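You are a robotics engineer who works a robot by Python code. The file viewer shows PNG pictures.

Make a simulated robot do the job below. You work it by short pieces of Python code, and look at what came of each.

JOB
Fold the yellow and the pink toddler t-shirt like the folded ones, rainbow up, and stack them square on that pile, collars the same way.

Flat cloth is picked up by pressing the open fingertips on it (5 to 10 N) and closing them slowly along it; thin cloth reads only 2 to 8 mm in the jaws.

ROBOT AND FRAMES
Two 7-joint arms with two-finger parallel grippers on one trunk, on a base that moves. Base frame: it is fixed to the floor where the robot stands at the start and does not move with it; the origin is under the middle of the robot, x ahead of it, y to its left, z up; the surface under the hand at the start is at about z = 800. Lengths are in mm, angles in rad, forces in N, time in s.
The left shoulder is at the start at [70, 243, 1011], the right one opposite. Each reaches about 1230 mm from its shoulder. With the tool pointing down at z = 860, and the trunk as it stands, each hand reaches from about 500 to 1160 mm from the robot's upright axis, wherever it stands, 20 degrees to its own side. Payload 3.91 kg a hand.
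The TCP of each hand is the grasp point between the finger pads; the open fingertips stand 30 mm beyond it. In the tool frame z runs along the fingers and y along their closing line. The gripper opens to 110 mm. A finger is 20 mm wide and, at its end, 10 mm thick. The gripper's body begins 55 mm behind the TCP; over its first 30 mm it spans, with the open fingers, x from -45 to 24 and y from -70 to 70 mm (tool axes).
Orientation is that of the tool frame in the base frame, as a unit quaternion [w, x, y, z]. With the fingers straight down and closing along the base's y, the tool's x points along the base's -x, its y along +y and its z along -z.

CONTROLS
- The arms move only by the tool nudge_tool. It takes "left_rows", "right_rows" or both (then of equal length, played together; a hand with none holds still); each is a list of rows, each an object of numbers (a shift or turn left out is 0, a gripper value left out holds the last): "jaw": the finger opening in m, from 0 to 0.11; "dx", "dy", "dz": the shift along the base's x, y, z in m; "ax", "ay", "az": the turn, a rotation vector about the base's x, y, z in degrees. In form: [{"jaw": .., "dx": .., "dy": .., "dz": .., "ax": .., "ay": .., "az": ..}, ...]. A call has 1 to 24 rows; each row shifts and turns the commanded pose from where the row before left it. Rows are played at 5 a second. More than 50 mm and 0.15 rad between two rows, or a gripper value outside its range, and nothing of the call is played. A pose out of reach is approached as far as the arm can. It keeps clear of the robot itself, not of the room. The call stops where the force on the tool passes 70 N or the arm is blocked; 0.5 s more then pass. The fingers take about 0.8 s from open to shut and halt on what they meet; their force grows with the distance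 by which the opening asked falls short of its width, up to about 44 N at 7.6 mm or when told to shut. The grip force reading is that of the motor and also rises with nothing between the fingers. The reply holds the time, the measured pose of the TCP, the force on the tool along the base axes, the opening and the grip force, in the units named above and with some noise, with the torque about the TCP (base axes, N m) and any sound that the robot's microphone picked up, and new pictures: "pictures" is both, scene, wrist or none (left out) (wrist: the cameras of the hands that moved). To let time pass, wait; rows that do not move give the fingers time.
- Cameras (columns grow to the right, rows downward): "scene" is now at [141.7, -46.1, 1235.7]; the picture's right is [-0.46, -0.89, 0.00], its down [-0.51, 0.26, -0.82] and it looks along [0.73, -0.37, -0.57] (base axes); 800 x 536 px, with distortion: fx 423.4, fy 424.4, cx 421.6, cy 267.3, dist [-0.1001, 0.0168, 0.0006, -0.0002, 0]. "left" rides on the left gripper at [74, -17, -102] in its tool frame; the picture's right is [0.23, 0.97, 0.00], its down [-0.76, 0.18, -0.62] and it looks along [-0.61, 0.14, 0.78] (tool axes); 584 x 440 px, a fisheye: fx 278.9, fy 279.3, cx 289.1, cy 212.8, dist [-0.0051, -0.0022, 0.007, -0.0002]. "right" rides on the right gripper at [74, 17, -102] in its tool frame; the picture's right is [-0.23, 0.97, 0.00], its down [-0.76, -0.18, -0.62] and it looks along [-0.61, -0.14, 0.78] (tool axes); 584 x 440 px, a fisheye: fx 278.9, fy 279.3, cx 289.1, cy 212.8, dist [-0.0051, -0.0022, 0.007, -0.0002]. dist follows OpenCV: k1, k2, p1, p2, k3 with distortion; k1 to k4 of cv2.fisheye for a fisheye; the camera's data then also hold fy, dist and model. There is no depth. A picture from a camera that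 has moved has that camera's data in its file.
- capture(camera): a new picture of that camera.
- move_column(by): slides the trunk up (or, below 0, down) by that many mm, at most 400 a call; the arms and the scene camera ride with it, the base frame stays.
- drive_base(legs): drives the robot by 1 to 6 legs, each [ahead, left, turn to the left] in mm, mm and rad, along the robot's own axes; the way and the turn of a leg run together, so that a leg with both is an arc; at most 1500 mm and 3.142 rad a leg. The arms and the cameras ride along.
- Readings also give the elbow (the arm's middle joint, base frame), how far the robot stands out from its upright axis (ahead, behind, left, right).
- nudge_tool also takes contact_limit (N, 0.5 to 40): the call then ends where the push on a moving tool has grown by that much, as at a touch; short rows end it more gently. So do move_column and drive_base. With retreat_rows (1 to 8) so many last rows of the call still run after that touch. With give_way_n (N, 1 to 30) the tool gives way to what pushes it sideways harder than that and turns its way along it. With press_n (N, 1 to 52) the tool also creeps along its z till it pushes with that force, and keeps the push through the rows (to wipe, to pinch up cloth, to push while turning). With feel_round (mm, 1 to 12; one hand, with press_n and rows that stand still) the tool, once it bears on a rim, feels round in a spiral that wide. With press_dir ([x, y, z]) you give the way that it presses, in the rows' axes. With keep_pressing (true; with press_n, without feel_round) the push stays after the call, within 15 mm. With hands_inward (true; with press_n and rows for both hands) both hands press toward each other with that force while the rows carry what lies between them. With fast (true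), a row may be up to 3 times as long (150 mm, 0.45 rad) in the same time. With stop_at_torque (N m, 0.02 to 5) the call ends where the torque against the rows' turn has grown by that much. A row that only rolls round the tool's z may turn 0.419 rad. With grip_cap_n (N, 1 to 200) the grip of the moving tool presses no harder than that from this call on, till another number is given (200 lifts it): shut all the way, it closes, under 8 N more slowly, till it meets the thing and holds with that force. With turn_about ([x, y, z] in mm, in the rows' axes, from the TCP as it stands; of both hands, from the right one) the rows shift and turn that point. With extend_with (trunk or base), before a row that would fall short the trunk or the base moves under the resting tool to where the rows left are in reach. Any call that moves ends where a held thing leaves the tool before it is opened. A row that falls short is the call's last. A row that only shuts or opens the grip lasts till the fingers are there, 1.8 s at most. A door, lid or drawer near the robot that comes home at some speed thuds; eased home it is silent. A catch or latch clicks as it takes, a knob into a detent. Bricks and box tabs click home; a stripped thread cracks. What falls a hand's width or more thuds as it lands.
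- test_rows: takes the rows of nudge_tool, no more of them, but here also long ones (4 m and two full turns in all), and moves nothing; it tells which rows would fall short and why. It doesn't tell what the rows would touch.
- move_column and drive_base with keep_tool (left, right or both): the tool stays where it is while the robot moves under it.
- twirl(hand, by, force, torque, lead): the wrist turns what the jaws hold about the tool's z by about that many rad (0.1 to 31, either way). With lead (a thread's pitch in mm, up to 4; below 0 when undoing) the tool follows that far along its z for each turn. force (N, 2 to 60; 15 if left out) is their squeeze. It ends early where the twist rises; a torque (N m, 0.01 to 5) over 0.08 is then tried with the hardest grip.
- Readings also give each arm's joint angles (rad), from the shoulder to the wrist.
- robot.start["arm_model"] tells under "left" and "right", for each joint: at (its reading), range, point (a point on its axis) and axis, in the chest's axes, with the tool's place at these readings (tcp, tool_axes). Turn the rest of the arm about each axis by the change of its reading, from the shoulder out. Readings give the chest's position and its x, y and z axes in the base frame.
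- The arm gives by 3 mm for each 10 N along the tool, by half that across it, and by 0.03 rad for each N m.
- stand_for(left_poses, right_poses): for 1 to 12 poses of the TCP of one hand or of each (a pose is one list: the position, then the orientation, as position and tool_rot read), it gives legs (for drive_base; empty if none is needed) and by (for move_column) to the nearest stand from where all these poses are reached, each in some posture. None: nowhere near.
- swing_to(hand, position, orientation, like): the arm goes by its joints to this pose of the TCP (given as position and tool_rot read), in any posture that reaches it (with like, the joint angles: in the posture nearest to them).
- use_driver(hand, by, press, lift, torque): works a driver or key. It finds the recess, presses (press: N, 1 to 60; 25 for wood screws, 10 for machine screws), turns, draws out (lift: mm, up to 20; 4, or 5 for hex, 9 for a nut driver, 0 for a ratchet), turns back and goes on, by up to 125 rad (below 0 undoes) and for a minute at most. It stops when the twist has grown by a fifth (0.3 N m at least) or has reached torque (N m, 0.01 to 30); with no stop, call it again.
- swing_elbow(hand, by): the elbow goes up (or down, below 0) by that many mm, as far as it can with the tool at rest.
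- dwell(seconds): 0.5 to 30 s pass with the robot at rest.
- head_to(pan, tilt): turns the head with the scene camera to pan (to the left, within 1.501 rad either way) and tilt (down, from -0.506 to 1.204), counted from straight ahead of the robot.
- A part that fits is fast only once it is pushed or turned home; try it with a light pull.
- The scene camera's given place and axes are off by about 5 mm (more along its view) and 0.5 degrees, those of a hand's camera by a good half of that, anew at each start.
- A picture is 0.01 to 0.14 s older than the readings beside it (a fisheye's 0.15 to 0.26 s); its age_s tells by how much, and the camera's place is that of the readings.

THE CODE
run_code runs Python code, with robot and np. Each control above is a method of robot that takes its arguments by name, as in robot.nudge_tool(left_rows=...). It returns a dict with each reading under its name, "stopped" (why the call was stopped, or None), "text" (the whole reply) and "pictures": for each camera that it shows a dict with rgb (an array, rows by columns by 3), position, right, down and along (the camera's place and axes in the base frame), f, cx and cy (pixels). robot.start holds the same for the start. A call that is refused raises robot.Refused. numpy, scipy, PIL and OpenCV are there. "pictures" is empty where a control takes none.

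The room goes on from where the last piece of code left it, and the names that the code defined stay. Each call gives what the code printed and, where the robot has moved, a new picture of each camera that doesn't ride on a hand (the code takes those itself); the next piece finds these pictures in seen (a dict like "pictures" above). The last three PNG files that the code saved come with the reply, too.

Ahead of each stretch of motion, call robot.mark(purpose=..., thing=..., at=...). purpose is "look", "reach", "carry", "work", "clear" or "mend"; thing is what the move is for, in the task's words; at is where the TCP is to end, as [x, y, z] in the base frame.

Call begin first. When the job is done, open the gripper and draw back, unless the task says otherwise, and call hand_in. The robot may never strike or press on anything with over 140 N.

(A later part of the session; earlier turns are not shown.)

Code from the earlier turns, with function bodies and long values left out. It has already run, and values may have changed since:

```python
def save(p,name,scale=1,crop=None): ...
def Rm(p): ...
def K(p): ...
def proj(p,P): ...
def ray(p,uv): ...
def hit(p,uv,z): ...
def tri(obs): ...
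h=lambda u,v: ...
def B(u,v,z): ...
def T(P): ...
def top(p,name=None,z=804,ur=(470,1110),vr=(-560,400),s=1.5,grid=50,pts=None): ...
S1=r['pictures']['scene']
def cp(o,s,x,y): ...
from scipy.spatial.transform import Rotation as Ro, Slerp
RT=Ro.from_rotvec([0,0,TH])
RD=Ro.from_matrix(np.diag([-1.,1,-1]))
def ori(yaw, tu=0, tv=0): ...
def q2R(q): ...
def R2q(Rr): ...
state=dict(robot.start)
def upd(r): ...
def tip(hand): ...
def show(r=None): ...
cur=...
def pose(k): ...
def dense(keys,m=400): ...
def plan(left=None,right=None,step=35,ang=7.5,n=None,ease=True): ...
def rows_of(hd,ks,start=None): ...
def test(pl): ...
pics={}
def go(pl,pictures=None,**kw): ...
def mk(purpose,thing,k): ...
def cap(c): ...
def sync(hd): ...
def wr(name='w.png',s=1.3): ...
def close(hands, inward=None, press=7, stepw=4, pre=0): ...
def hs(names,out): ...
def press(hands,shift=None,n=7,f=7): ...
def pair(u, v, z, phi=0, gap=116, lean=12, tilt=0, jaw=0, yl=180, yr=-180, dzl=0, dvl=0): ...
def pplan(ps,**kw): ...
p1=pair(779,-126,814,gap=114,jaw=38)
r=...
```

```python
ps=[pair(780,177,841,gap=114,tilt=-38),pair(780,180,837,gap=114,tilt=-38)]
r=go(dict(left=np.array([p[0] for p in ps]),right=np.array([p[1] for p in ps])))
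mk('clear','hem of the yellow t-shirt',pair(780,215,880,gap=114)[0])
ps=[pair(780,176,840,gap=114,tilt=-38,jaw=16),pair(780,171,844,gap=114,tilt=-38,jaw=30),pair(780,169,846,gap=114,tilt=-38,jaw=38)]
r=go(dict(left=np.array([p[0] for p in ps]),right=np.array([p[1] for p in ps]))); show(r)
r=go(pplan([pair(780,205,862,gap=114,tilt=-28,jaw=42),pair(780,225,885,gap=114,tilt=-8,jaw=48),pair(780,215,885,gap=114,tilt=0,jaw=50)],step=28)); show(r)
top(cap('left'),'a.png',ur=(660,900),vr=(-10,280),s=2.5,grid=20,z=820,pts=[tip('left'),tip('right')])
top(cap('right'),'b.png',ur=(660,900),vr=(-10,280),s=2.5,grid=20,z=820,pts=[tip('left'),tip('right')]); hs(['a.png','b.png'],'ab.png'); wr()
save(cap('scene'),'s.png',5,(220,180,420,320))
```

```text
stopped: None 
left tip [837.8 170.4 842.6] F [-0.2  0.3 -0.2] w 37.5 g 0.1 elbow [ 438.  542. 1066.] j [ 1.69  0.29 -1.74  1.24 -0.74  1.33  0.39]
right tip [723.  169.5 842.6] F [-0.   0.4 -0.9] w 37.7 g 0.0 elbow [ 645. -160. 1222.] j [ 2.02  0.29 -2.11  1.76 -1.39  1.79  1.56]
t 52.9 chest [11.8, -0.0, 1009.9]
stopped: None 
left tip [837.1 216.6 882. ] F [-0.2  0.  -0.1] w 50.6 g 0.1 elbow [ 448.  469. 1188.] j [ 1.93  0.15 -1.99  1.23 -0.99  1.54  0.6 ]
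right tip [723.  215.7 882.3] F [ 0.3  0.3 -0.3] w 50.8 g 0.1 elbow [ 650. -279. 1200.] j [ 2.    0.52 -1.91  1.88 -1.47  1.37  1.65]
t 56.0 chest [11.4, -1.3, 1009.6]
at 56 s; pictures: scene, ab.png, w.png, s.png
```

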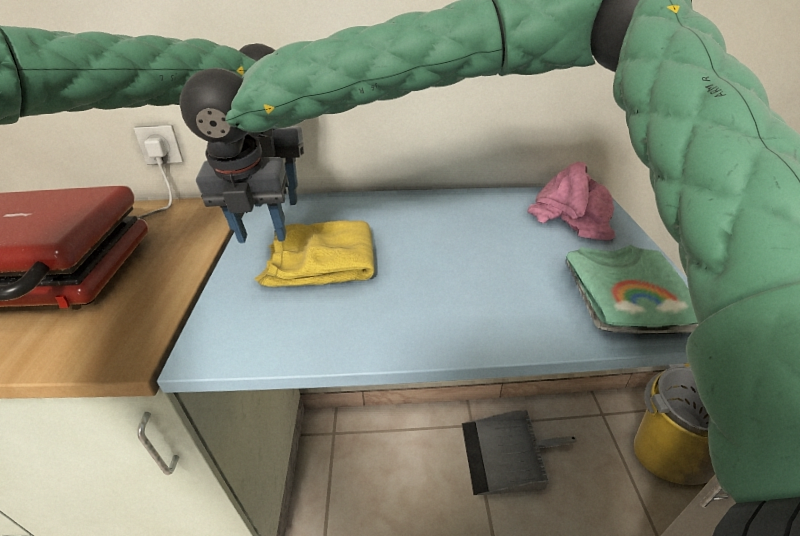

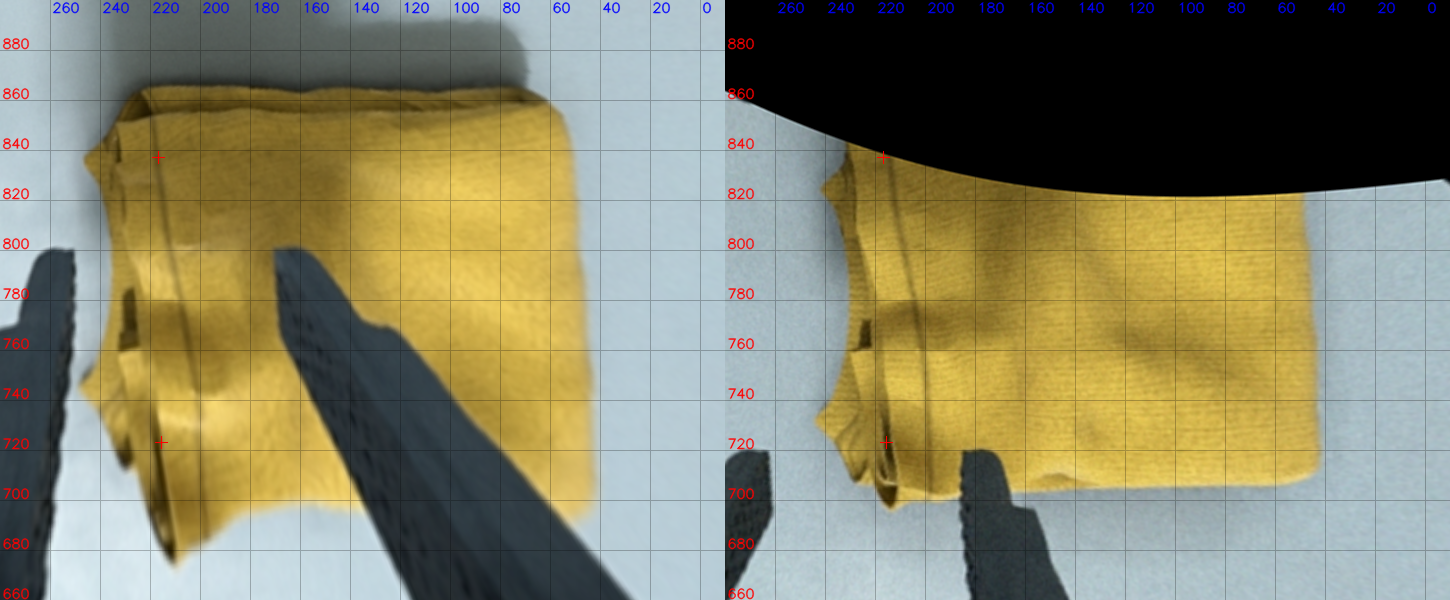

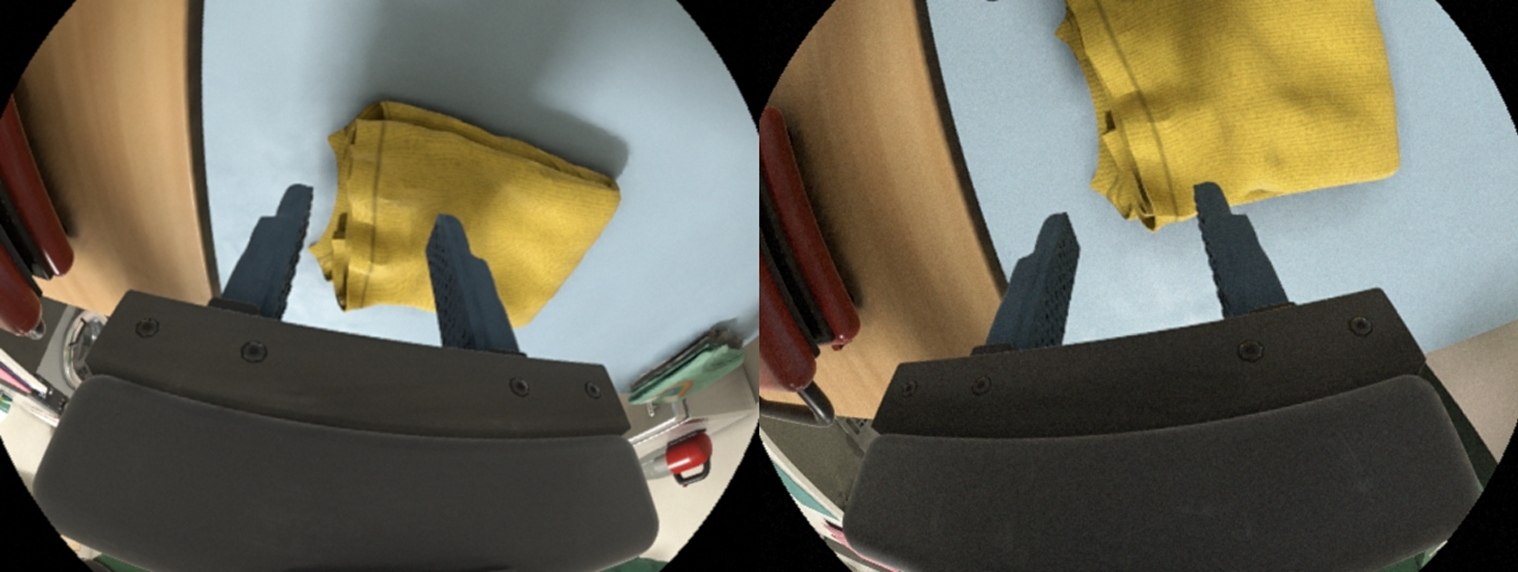

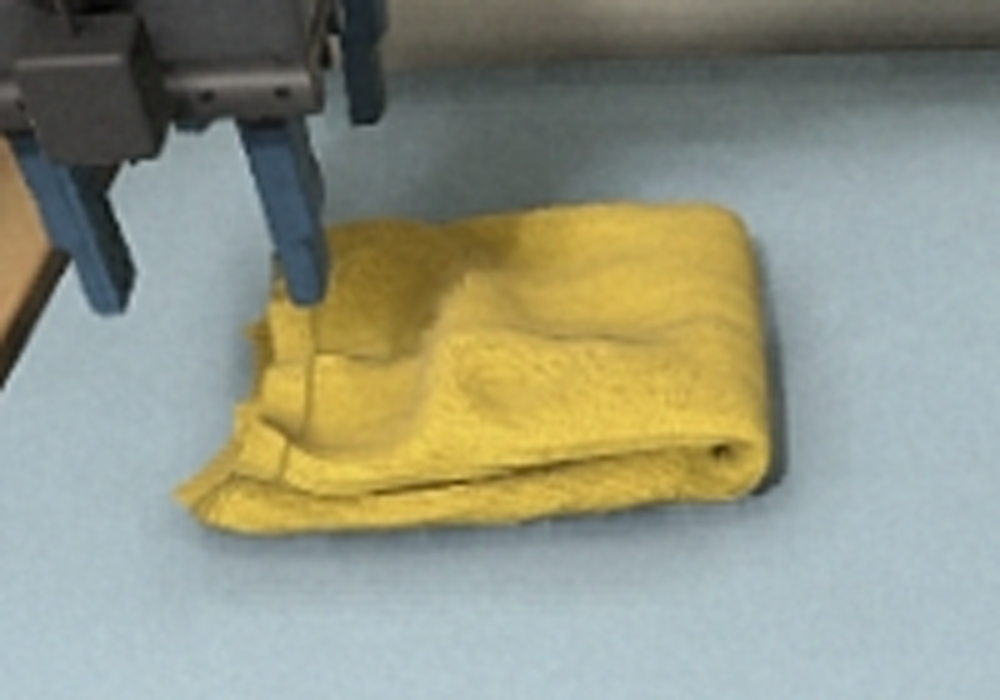

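```python
pL=pair(781,202,820,gap=114,tilt=-3,jaw=50)[0]; pR=pair(781,200,820,gap=114,tilt=-5,jaw=50)[1]
mk('reach','shoulders of the folded yellow t-shirt',pair(781,202,808,gap=114)[0])
r=go(plan(left=[pL],right=[pR],step=25)); show(r); wr('w0.png')
r=press(['left','right'],n=8,f=9); show(r); wr()
top(cap('left'),'a.png',ur=(680,880),vr=(120,280),s=4,grid=20,z=810,pts=[tip('left'),tip('right')])
top(cap('right'),'b.png',ur=(680,880),vr=(120,280),s=4,grid=20,z=810,pts=[tip('left'),tip('right')]); hs(['a.png','b.png'],'ab.png'); wr(); save(cap('scene'),'s.png',5,(220,180,420,320))
```

```text
stopped: None 
left tip [837.6 203.1 817.4] F [-0.   0.1  0.1] w 47.6 g 0.3 elbow [ 459.  471. 1153.] j [ 1.87  0.15 -2.    1.24 -1.    1.46  0.6 ]
right tip [723.8 200.9 817. ] F [ 0.4  0.3 -0.7] w 47.8 g 0.0 elbow [ 660. -264. 1179.] j [ 1.95  0.5  -1.98  1.89 -1.53  1.37  1.68]
t 57.2 chest [11.4, -1.3, 1009.6]
stopped: None 
left tip [835.7 202.3 807.1] F [-0.3  1.5 10.1] w 49.7 g 0.1 elbow [ 460.  473. 1147.] j [ 1.86  0.15 -2.01  1.24 -1.    1.44  0.6 ]
right tip [725.9 199.7 806.5] F [ 0.  -0.7  9.4] w 48.1 g 0.7 elbow [ 662. -262. 1172.] j [ 1.94  0.5  -1.98  1.88 -1.54  1.37  1.67]
t 59.4 chest [9.8, -1.1, 1009.7]
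at 59 s; pictures: scene, ab.png, w.png, s.png
```

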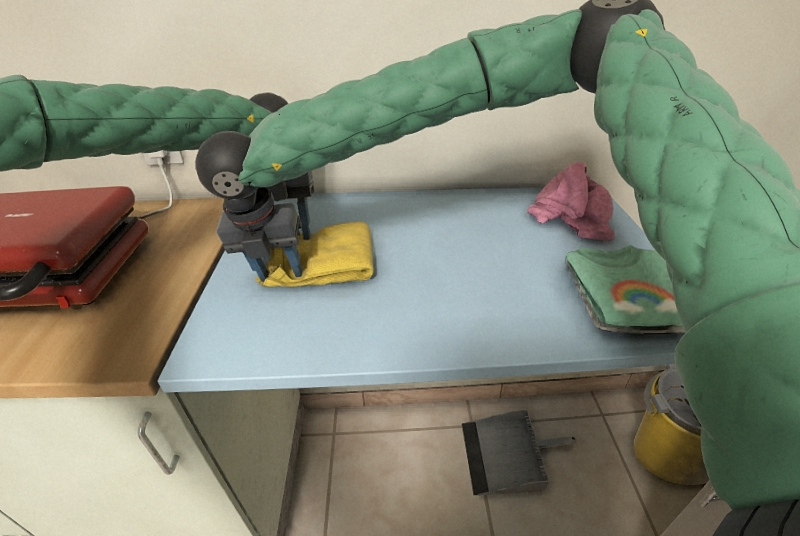

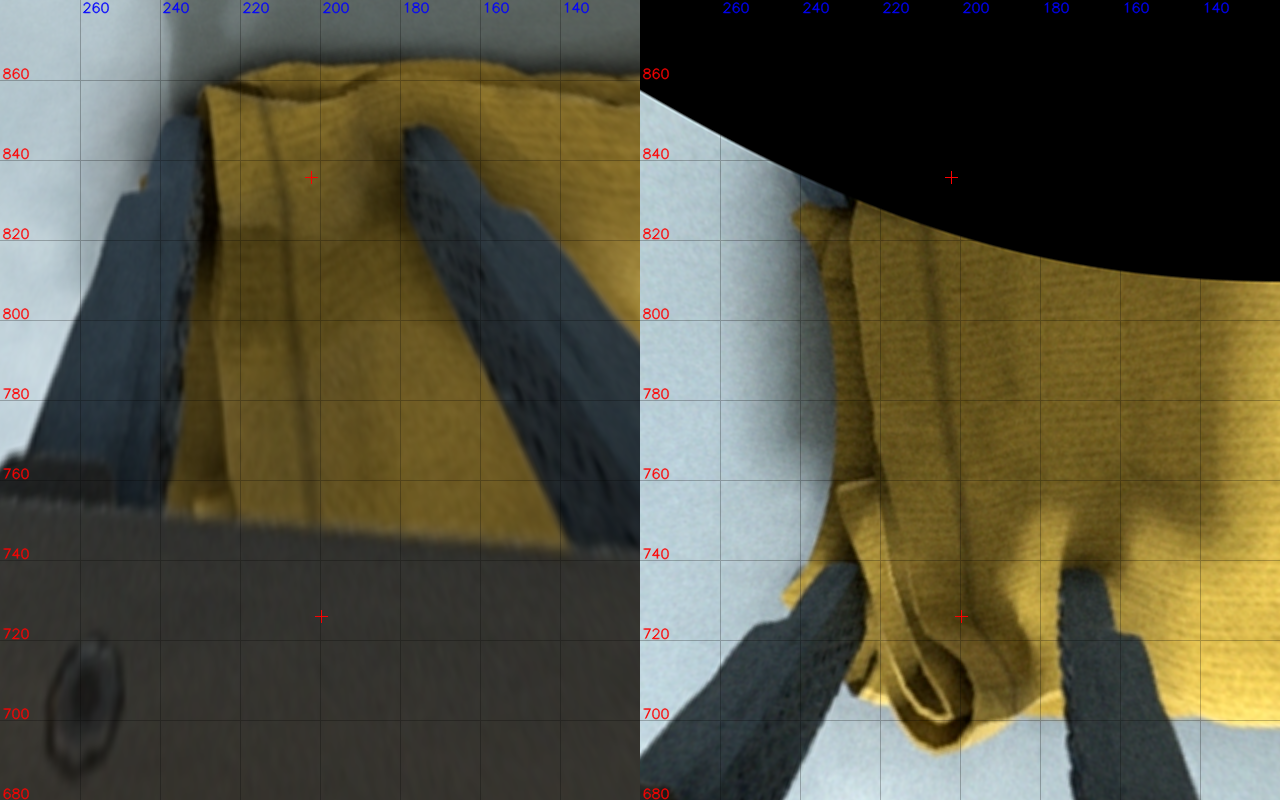

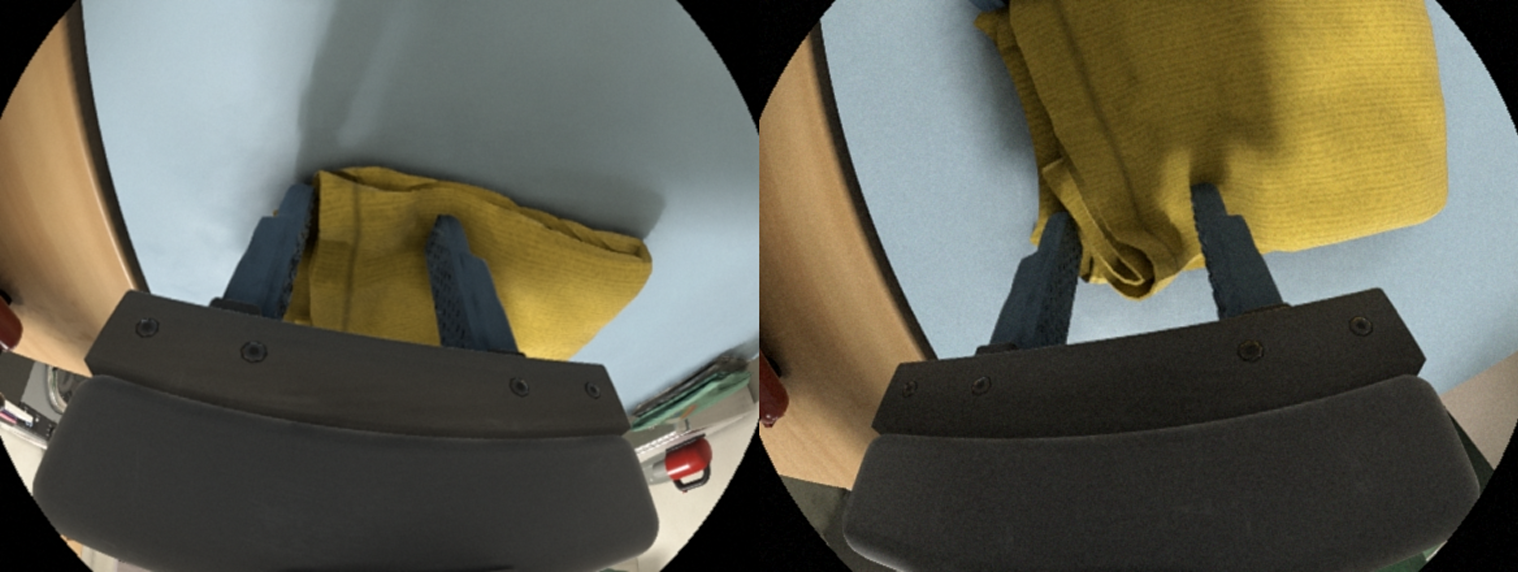

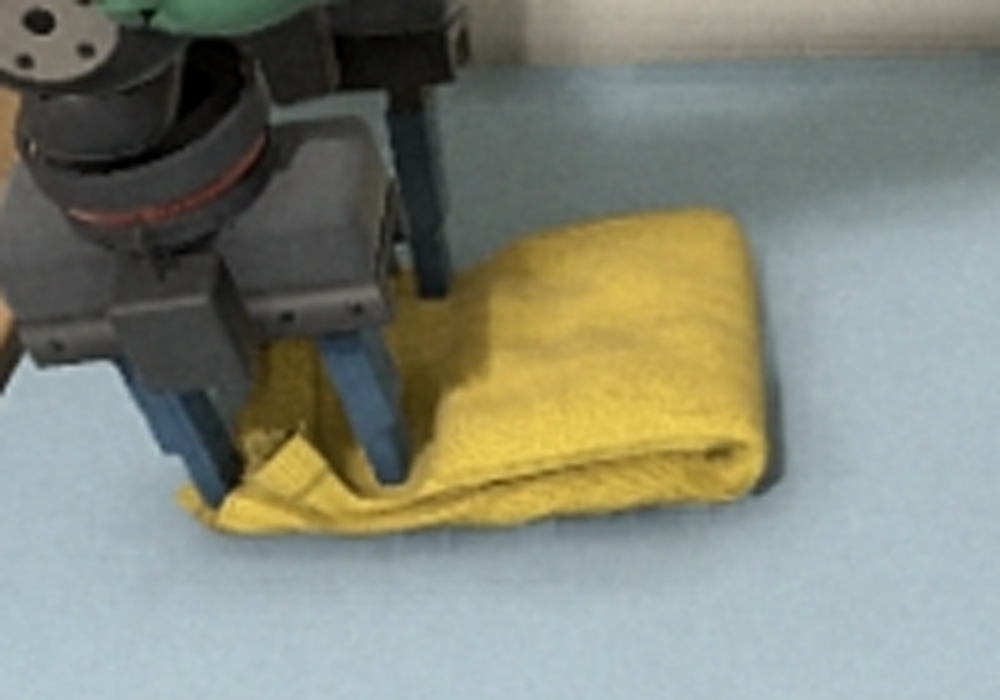

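```python
mk('work','pinch the folded yellow t-shirt',pair(781,184,807,gap=110)[0])
r=close(['left','right'],dict(left=(0,-18),right=(0,-18)),press=9); show(r); wr('w0.png')
if min(state['left_grip_width'],state['right_grip_width'])>5:
    mk('carry','folded yellow t-shirt to the pile',pair(655,-360,870,phi=90,gap=110)[0])
    r=go(pplan([pair(781,178,840,gap=111,tilt=-4),pair(781,160,880,gap=111,tilt=-4)],step=22)); show(r); wr()
save(cap('scene'),'s.png',5,(220,160,420,320))
```

```text
stopped: None 
left tip [835.5 186.  809. ] F [-0.6  2.1  9.2] w 7.4 g 20.6 elbow [ 464.  463. 1148.] j [ 1.86  0.13 -2.    1.24 -1.    1.44  0.62]
right tip [725.4 182.9 809. ] F [0.4 2.4 7.7] w 7.4 g 23.5 elbow [ 659. -282. 1172.] j [ 1.94  0.53 -1.98  1.92 -1.56  1.36  1.67]
t 62.7 chest [10.0, -1.0, 1009.6]
stopped: None 
left tip [836.4 158.5 876.3] F [-0.4  0.3 -0.3] w 7.1 g 19.2 elbow [ 461.  449. 1178.] j [ 1.91  0.11 -1.95  1.23 -0.96  1.5   0.64]
right tip [726.4 158.3 876.5] F [ 0.3  0.3 -0.7] w 6.9 g 20.8 elbow [ 642. -318. 1201.] j [ 2.02  0.59 -1.94  1.94 -1.48  1.42  1.62]
t 64.1 chest [11.0, -2.1, 1009.5]
at 65 s; pictures: scene, w0.png, w.png, s.png
```

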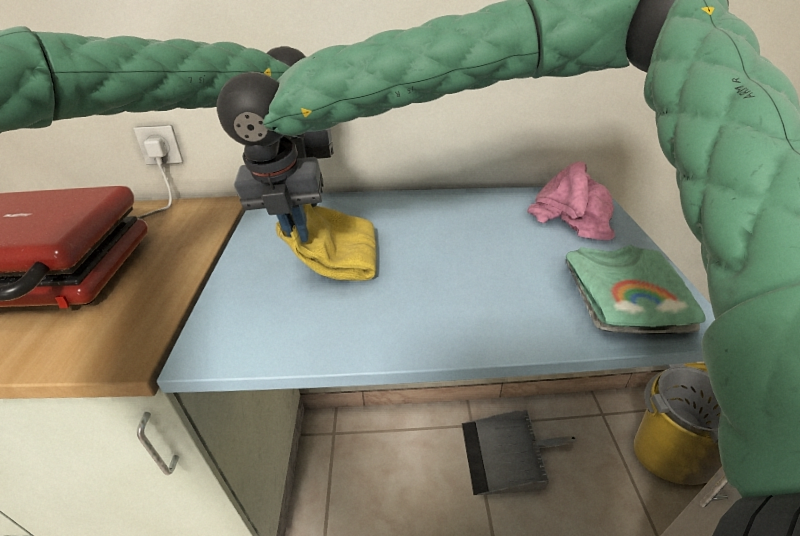

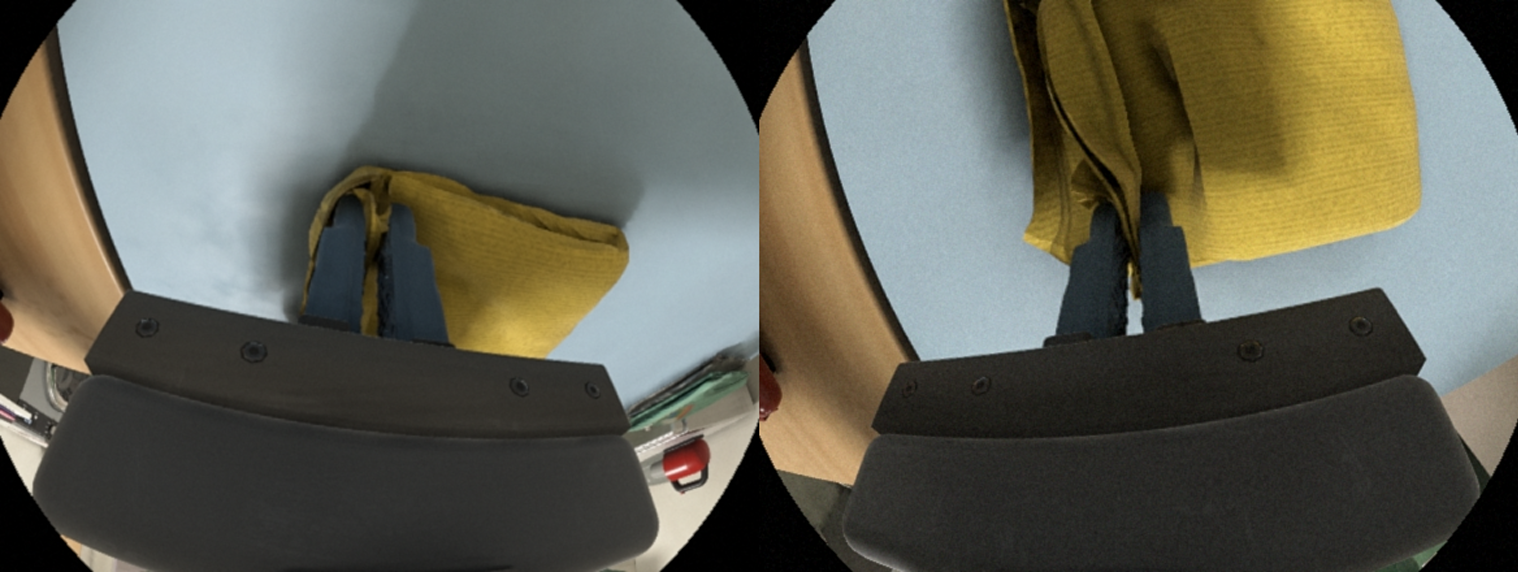

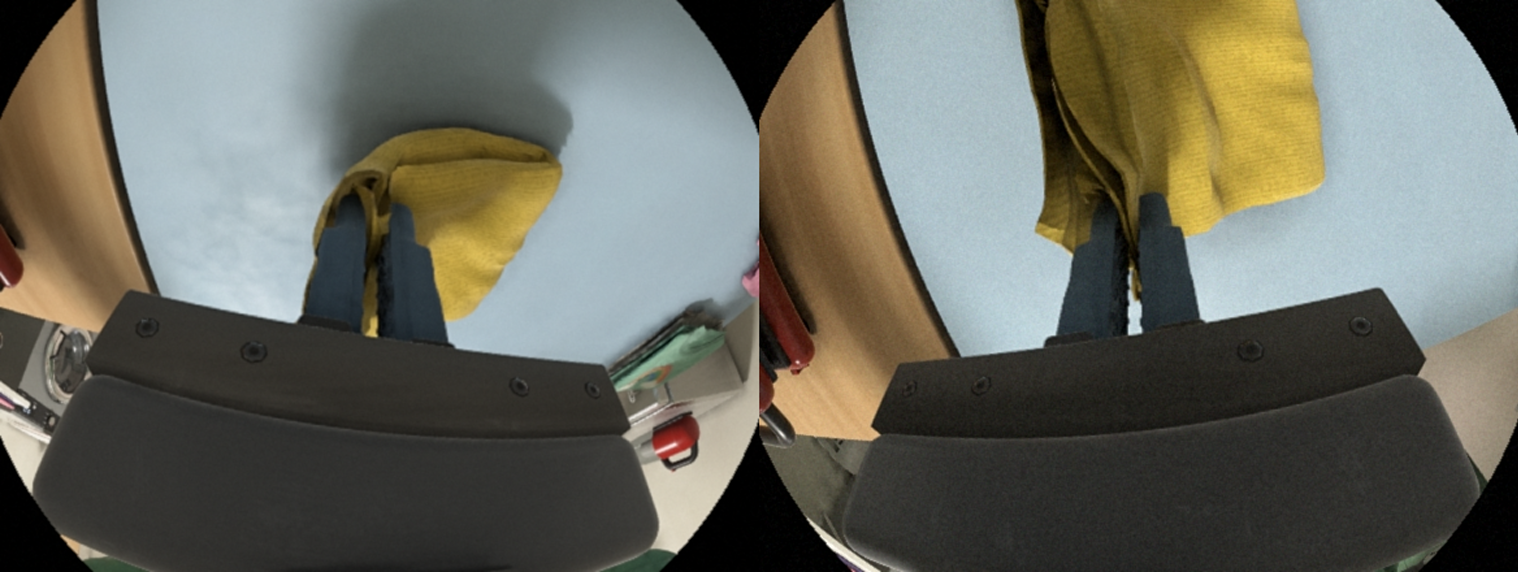

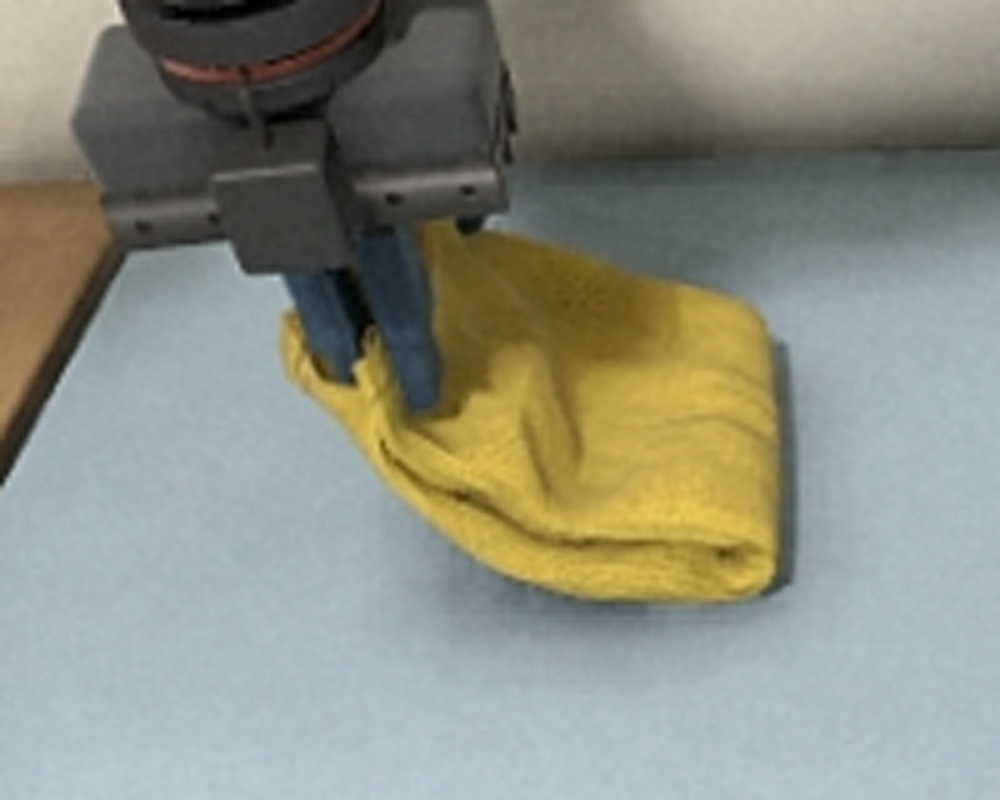

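```python
r=go(pplan([pair(781,125,925,gap=111,tilt=-3),pair(781,85,965,gap=111,tilt=0),pair(775,65,1010,gap=111,tilt=0)],step=25)); show(r); wr()
save(cap('scene'),'s.png',4,(240,80,480,320))
def vrot(k,deg,du=0,dv=0):
    a=np.radians(deg); c,s=np.cos(a),np.sin(a); k=list(k); u,v=k[0]+du,k[1]+dv
    return [c*u-s*v,s*u+c*v,k[2],k[3]+deg,c*k[4]-s*k[5],s*k[4]+c*k[5],k[6]]
ps=[pair(690,-270,1015,phi=30,gap=111),pair(560,-345,1005,phi=85,gap=111),pair(560,-356,965,phi=87,gap=111,tilt=8),pair(620,-360,915,phi=87,gap=111,tilt=25),pair(675,-364,868,phi=87,gap=111,tilt=38),pair(740,-364,900,phi=87,gap=111,tilt=25)]
r=test(pplan([[vrot(k,19.7) for k in p] for p in ps]))
```

```text
stopped: None 
left tip [ 830.8   63.1 1006.1] F [-0.6  0.3 -0.4] w 7.1 g 19.2 elbow [ 462.  361. 1241.] j [ 2.03 -0.04 -1.89  1.1  -0.88  1.67  0.7 ]
right tip [ 719.9   63.5 1005.8] F [ 0.3  0.4 -0.5] w 6.9 g 21.1 elbow [ 589. -432. 1229.] j [ 2.17  0.8  -1.86  2.01 -1.35  1.52  1.5 ]
t 68.1 chest [10.3, -3.5, 1009.8]
24 rows; every row is in reach
at 69 s; pictures: scene, w.png, s.png
```

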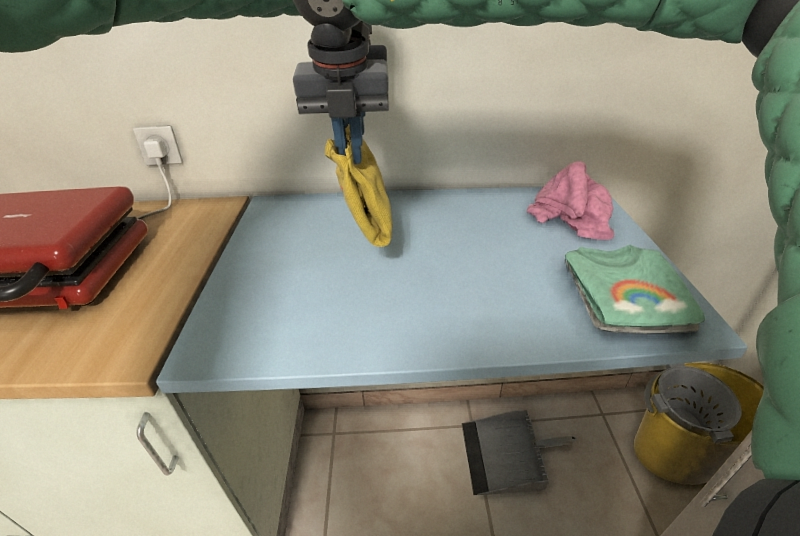

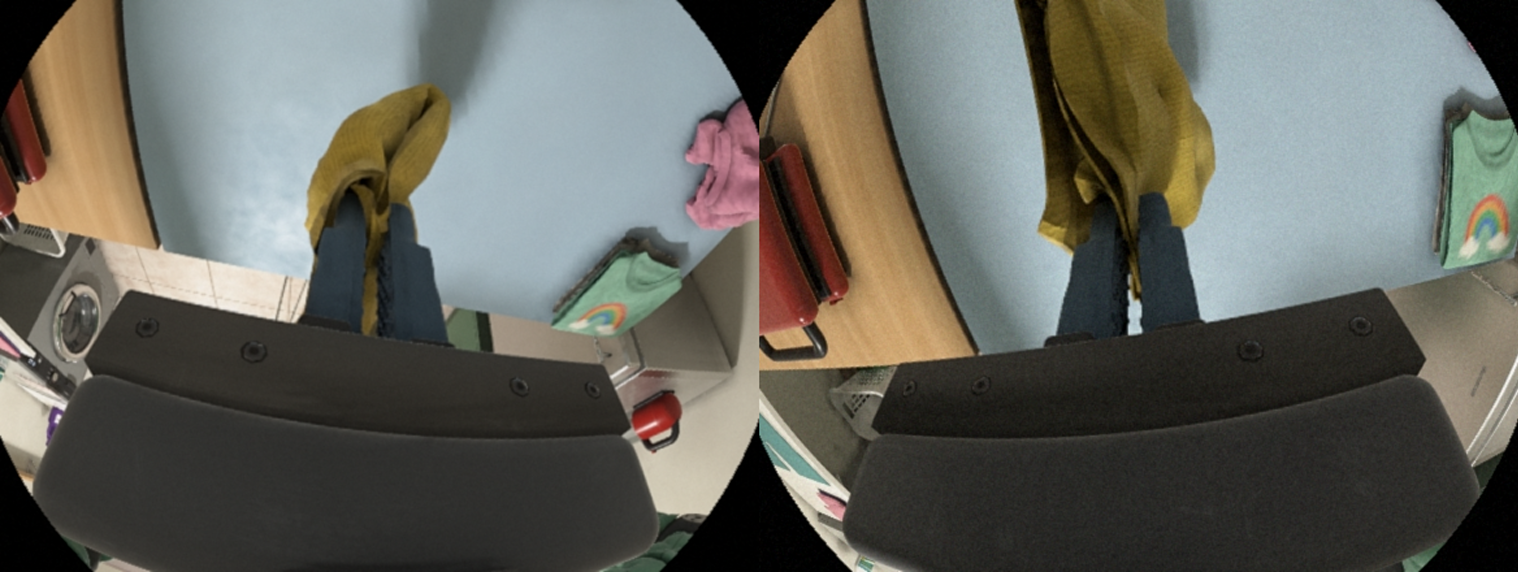

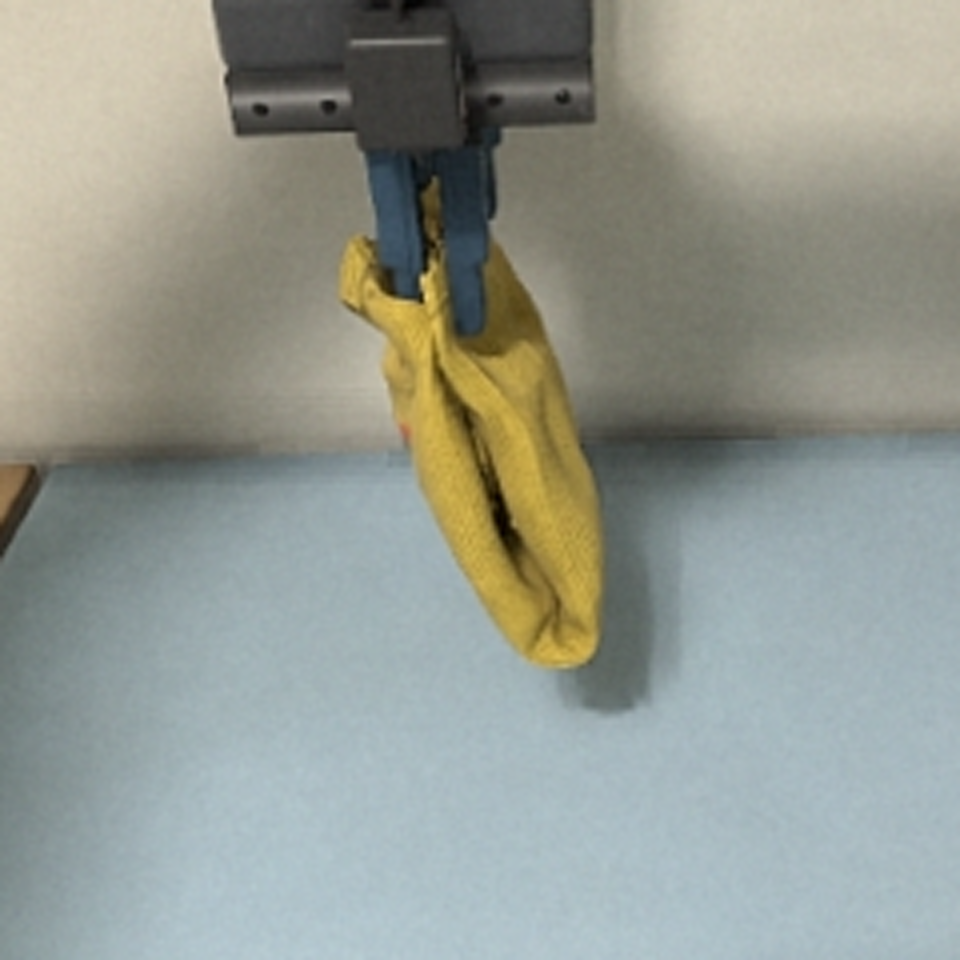

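```python
def fullsync(hd,yawref=None):
    Rr=RT.inv()*q2R(state[hd+'_tool_rot'])*RD.inv()
    zz=Rr.apply([0,0,1.]); ax=np.cross([0,0,1.],zz); an=np.arccos(np.clip(zz[2],-1,1)); rv=ax/(np.linalg.norm(ax)+1e-12)*an
    yw=np.degrees((Ro.from_rotvec(rv).inv()*Rr).as_rotvec()[2]); ref=cur[hd][3] if yawref is None else yawref; yw=ref+((yw-ref+180)%360-180)
    cur[hd][:6]=[*tip(hd),yw,-np.degrees(rv[1]),np.degrees(rv[0])]
Sprev=cap('scene')
mk('carry','folded yellow t-shirt to the pile',pair(675,-364,868,phi=87,gap=111,tilt=38)[0])
r=upd(robot.drive_base(legs=[[0,0,-0.346]])); show(r); print(state['robot x, y, heading'])
fullsync('left'); fullsync('right'); print(cur)
S3=cap('scene'); top(S3,'t.png',z=833,ur=(490,800),vr=(-540,-220),s=3,grid=20); wr()
```

```text
stopped: None 
left tip [ 803.9 -219.2 1006. ] F [-0.4  0.6 -0.3] w 6.9 g 18.4 elbow [ 558.  186. 1241.] j [ 2.03 -0.04 -1.89  1.1  -0.88  1.67  0.71]
right tip [ 699.3 -181.4 1005.5] F [ 0.5  0.2 -0.8] w 6.9 g 20.5 elbow [ 408. -605. 1229.] j [ 2.17  0.8  -1.86  2.02 -1.35  1.52  1.5 ]
t 71.1 chest [9.1, -6.2, 1009.8]
[-2.6, -0.5, -0.346]
{'left': array([ 803.85410297, -219.16289034, 1005.98235153,  160.31481515,
        -11.4833169 ,    4.24713945,    0.        ]), 'right': array([ 699.32982456, -181.39095901, 1005.5418682 , -199.42936199,
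         11.26153664,   -3.76256065,    0.        ])}
at 72 s; pictures: scene, t.png, w.png
```

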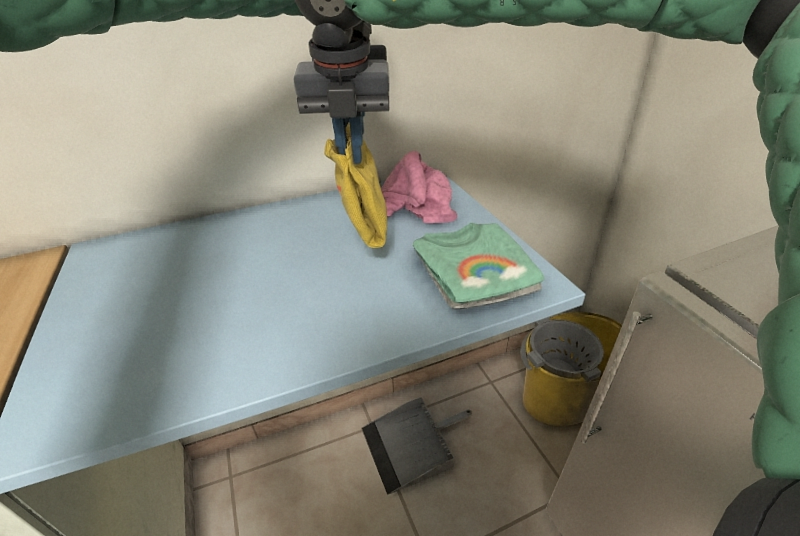

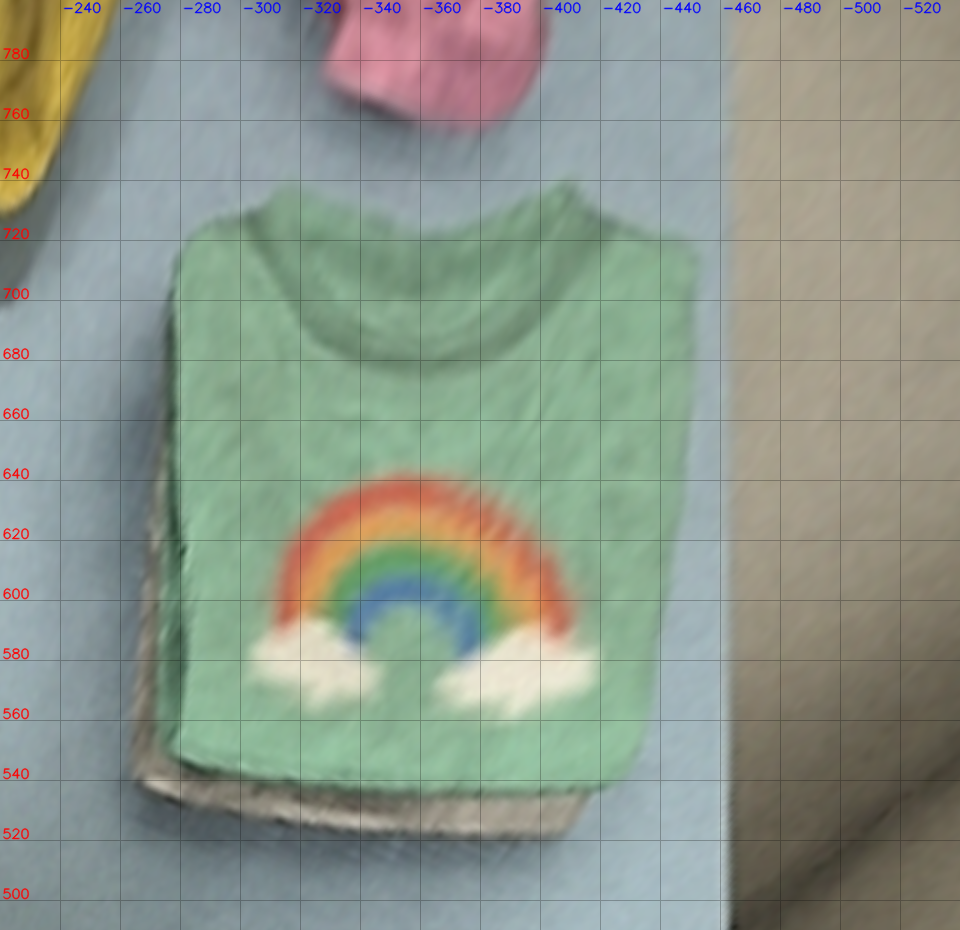

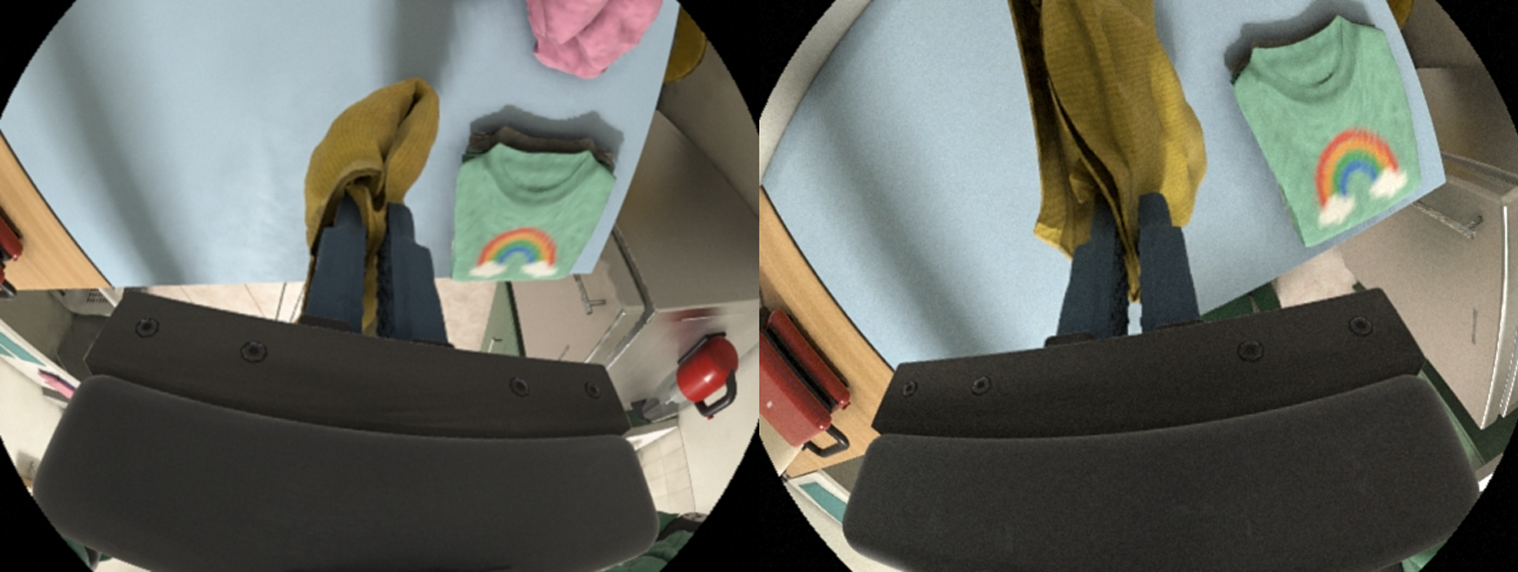

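```python
PL,PR=pics['left'],pics['right']
top(PL,'a.png',z=833,ur=(490,780),vr=(-500,-230),s=2.8,grid=20); top(PR,'b.png',z=833,ur=(490,780),vr=(-500,-230),s=2.8,grid=20); hs(['a.png','b.png'],'ab.png')
def w2(x,y,side): return cp((0,0),1.3,x-(759.2 if side else 0),y)
for n,l,r_,s in [('peakL',(498,143),(1254,47),(431,234)),('peakR',(591,150),(1339,16),(483,222)),('cornerNL',(454,277),(1307,245),(455,302)),('cloudL',(484,270),(1335,210),(472,282)),('cloudR',(541,270),(1388,182),(514,274)),('bow',(518,229),(1348,129),(486,256))]:
    X,e=tri([(PL,w2(*l,0)),(PR,w2(*r_,1)),(S3,s)]); print(n,T(X).round(),e)
X,e=tri([(PL,w2(731,385,0)),(S1,h(1358,355))]); print('vac button',T(X).round(),e)
X,e=tri([(PL,w2(705,360,0)),(S1,h(1290,440))]); print('vac body',T(X).round(),e)
```

```text
peakL [ 738. -320.  828.] [[3.8, -0.3], [2.3, 1.6], [-3.4, 0.7]]
peakR [ 732. -420.  828.] [[4.5, 1.0], [5.4, 0.9], [-5.8, 3.2]]
cornerNL [ 551. -279.  831.] [[-0.4, 0.2], [-1.1, -0.4], [1.2, -0.3]]
cloudL [ 573. -316.  839.] [[1.4, -0.1], [-1.2, 1.0], [-0.2, -0.1]]
cloudR [ 568. -389.  836.] [[-0.1, -1.1], [1.0, 1.1], [-0.4, -0.2]]
bow [ 631. -363.  832.] [[9.6, 0.7], [0.3, 5.3], [-7.2, 2.3]]
vac button [ 288. -938.  963.] [[2.5, 4.2], [-2.4, 7.7]]
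vac body [ 309. -859.  896.] [[2.2, 3.1], [-2.1, 5.7]]
at 72 s; pictures: a.png, b.png, ab.png
```

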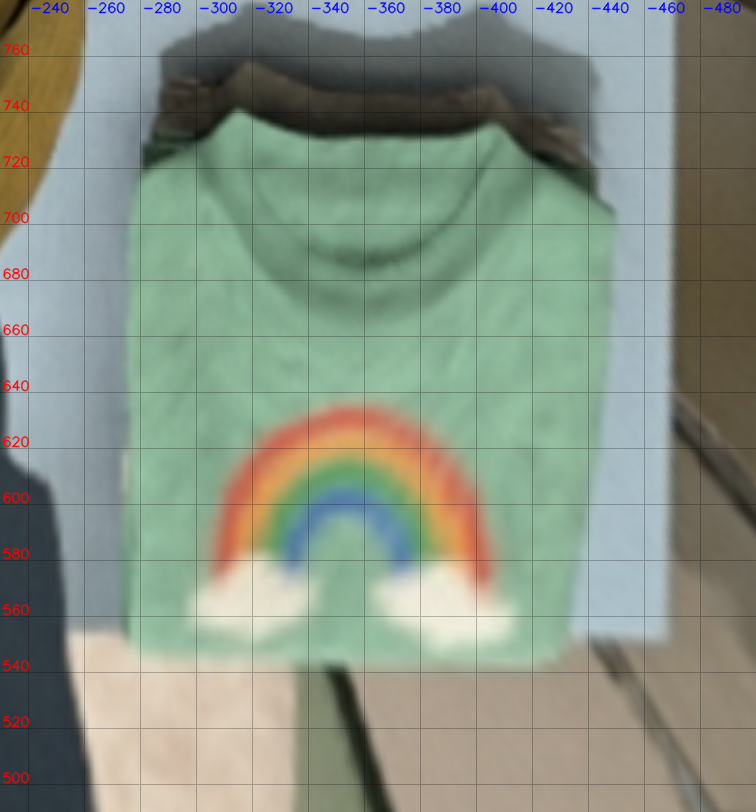

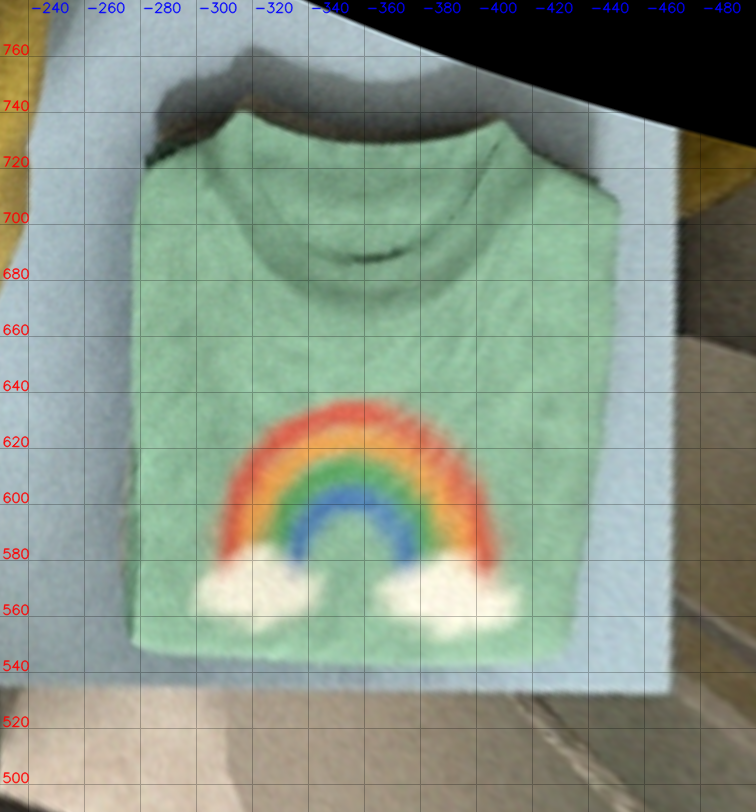

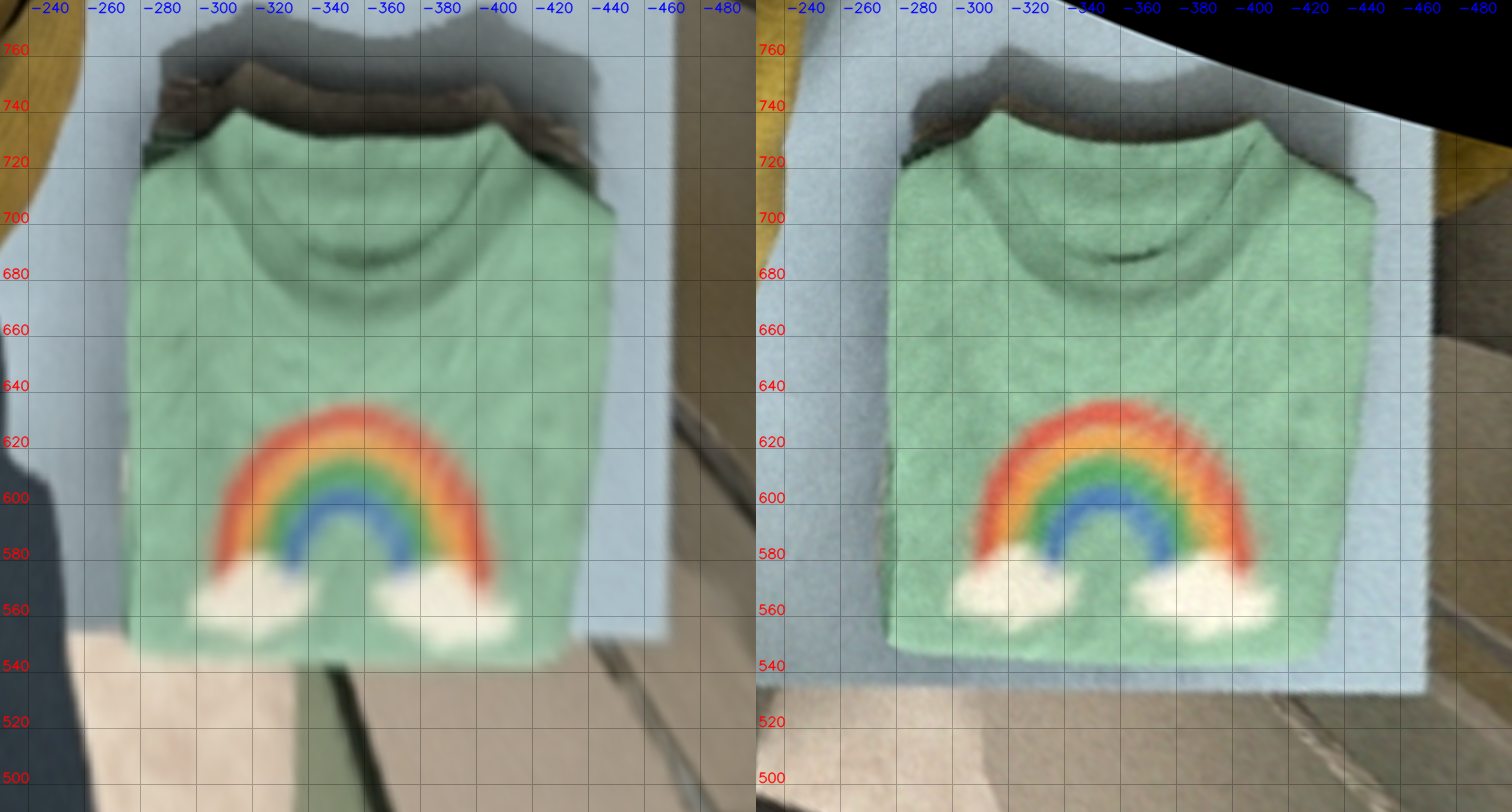

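```python
pl=pplan([pair(690,-265,1015,phi=25,gap=111,tilt=5),pair(615,-335,1010,phi=70,gap=111,tilt=18),pair(585,-356,992,phi=87.3,gap=111,tilt=28)],step=30,ang=6.5)
r=test(pl)
if 'every row' in r['text']:
    r=go(pl); show(r); wr(); save(cap('scene'),'s.png',3,(340,90,640,350))
```

```text
19 rows; every row is in reach
stopped: None 
left tip [ 586.9 -301.   992.3] F [-0.1  0.3 -0.7] w 6.4 g 16.5 elbow [ 498.  187. 1340.] j [ 2.26 -0.04 -2.06  1.52 -0.24  1.24  2.61]
right tip [ 582.6 -413.   991.2] F [ 0.4  0.9 -0.2] w 6.7 g 20.5 elbow [ 269. -740. 1095.] j [ 2.    1.23 -1.74  1.91 -0.85  1.93 -0.65]
t 78.1 chest [6.8, -7.7, 1010.6]
at 79 s; pictures: scene, w.png, s.png
```

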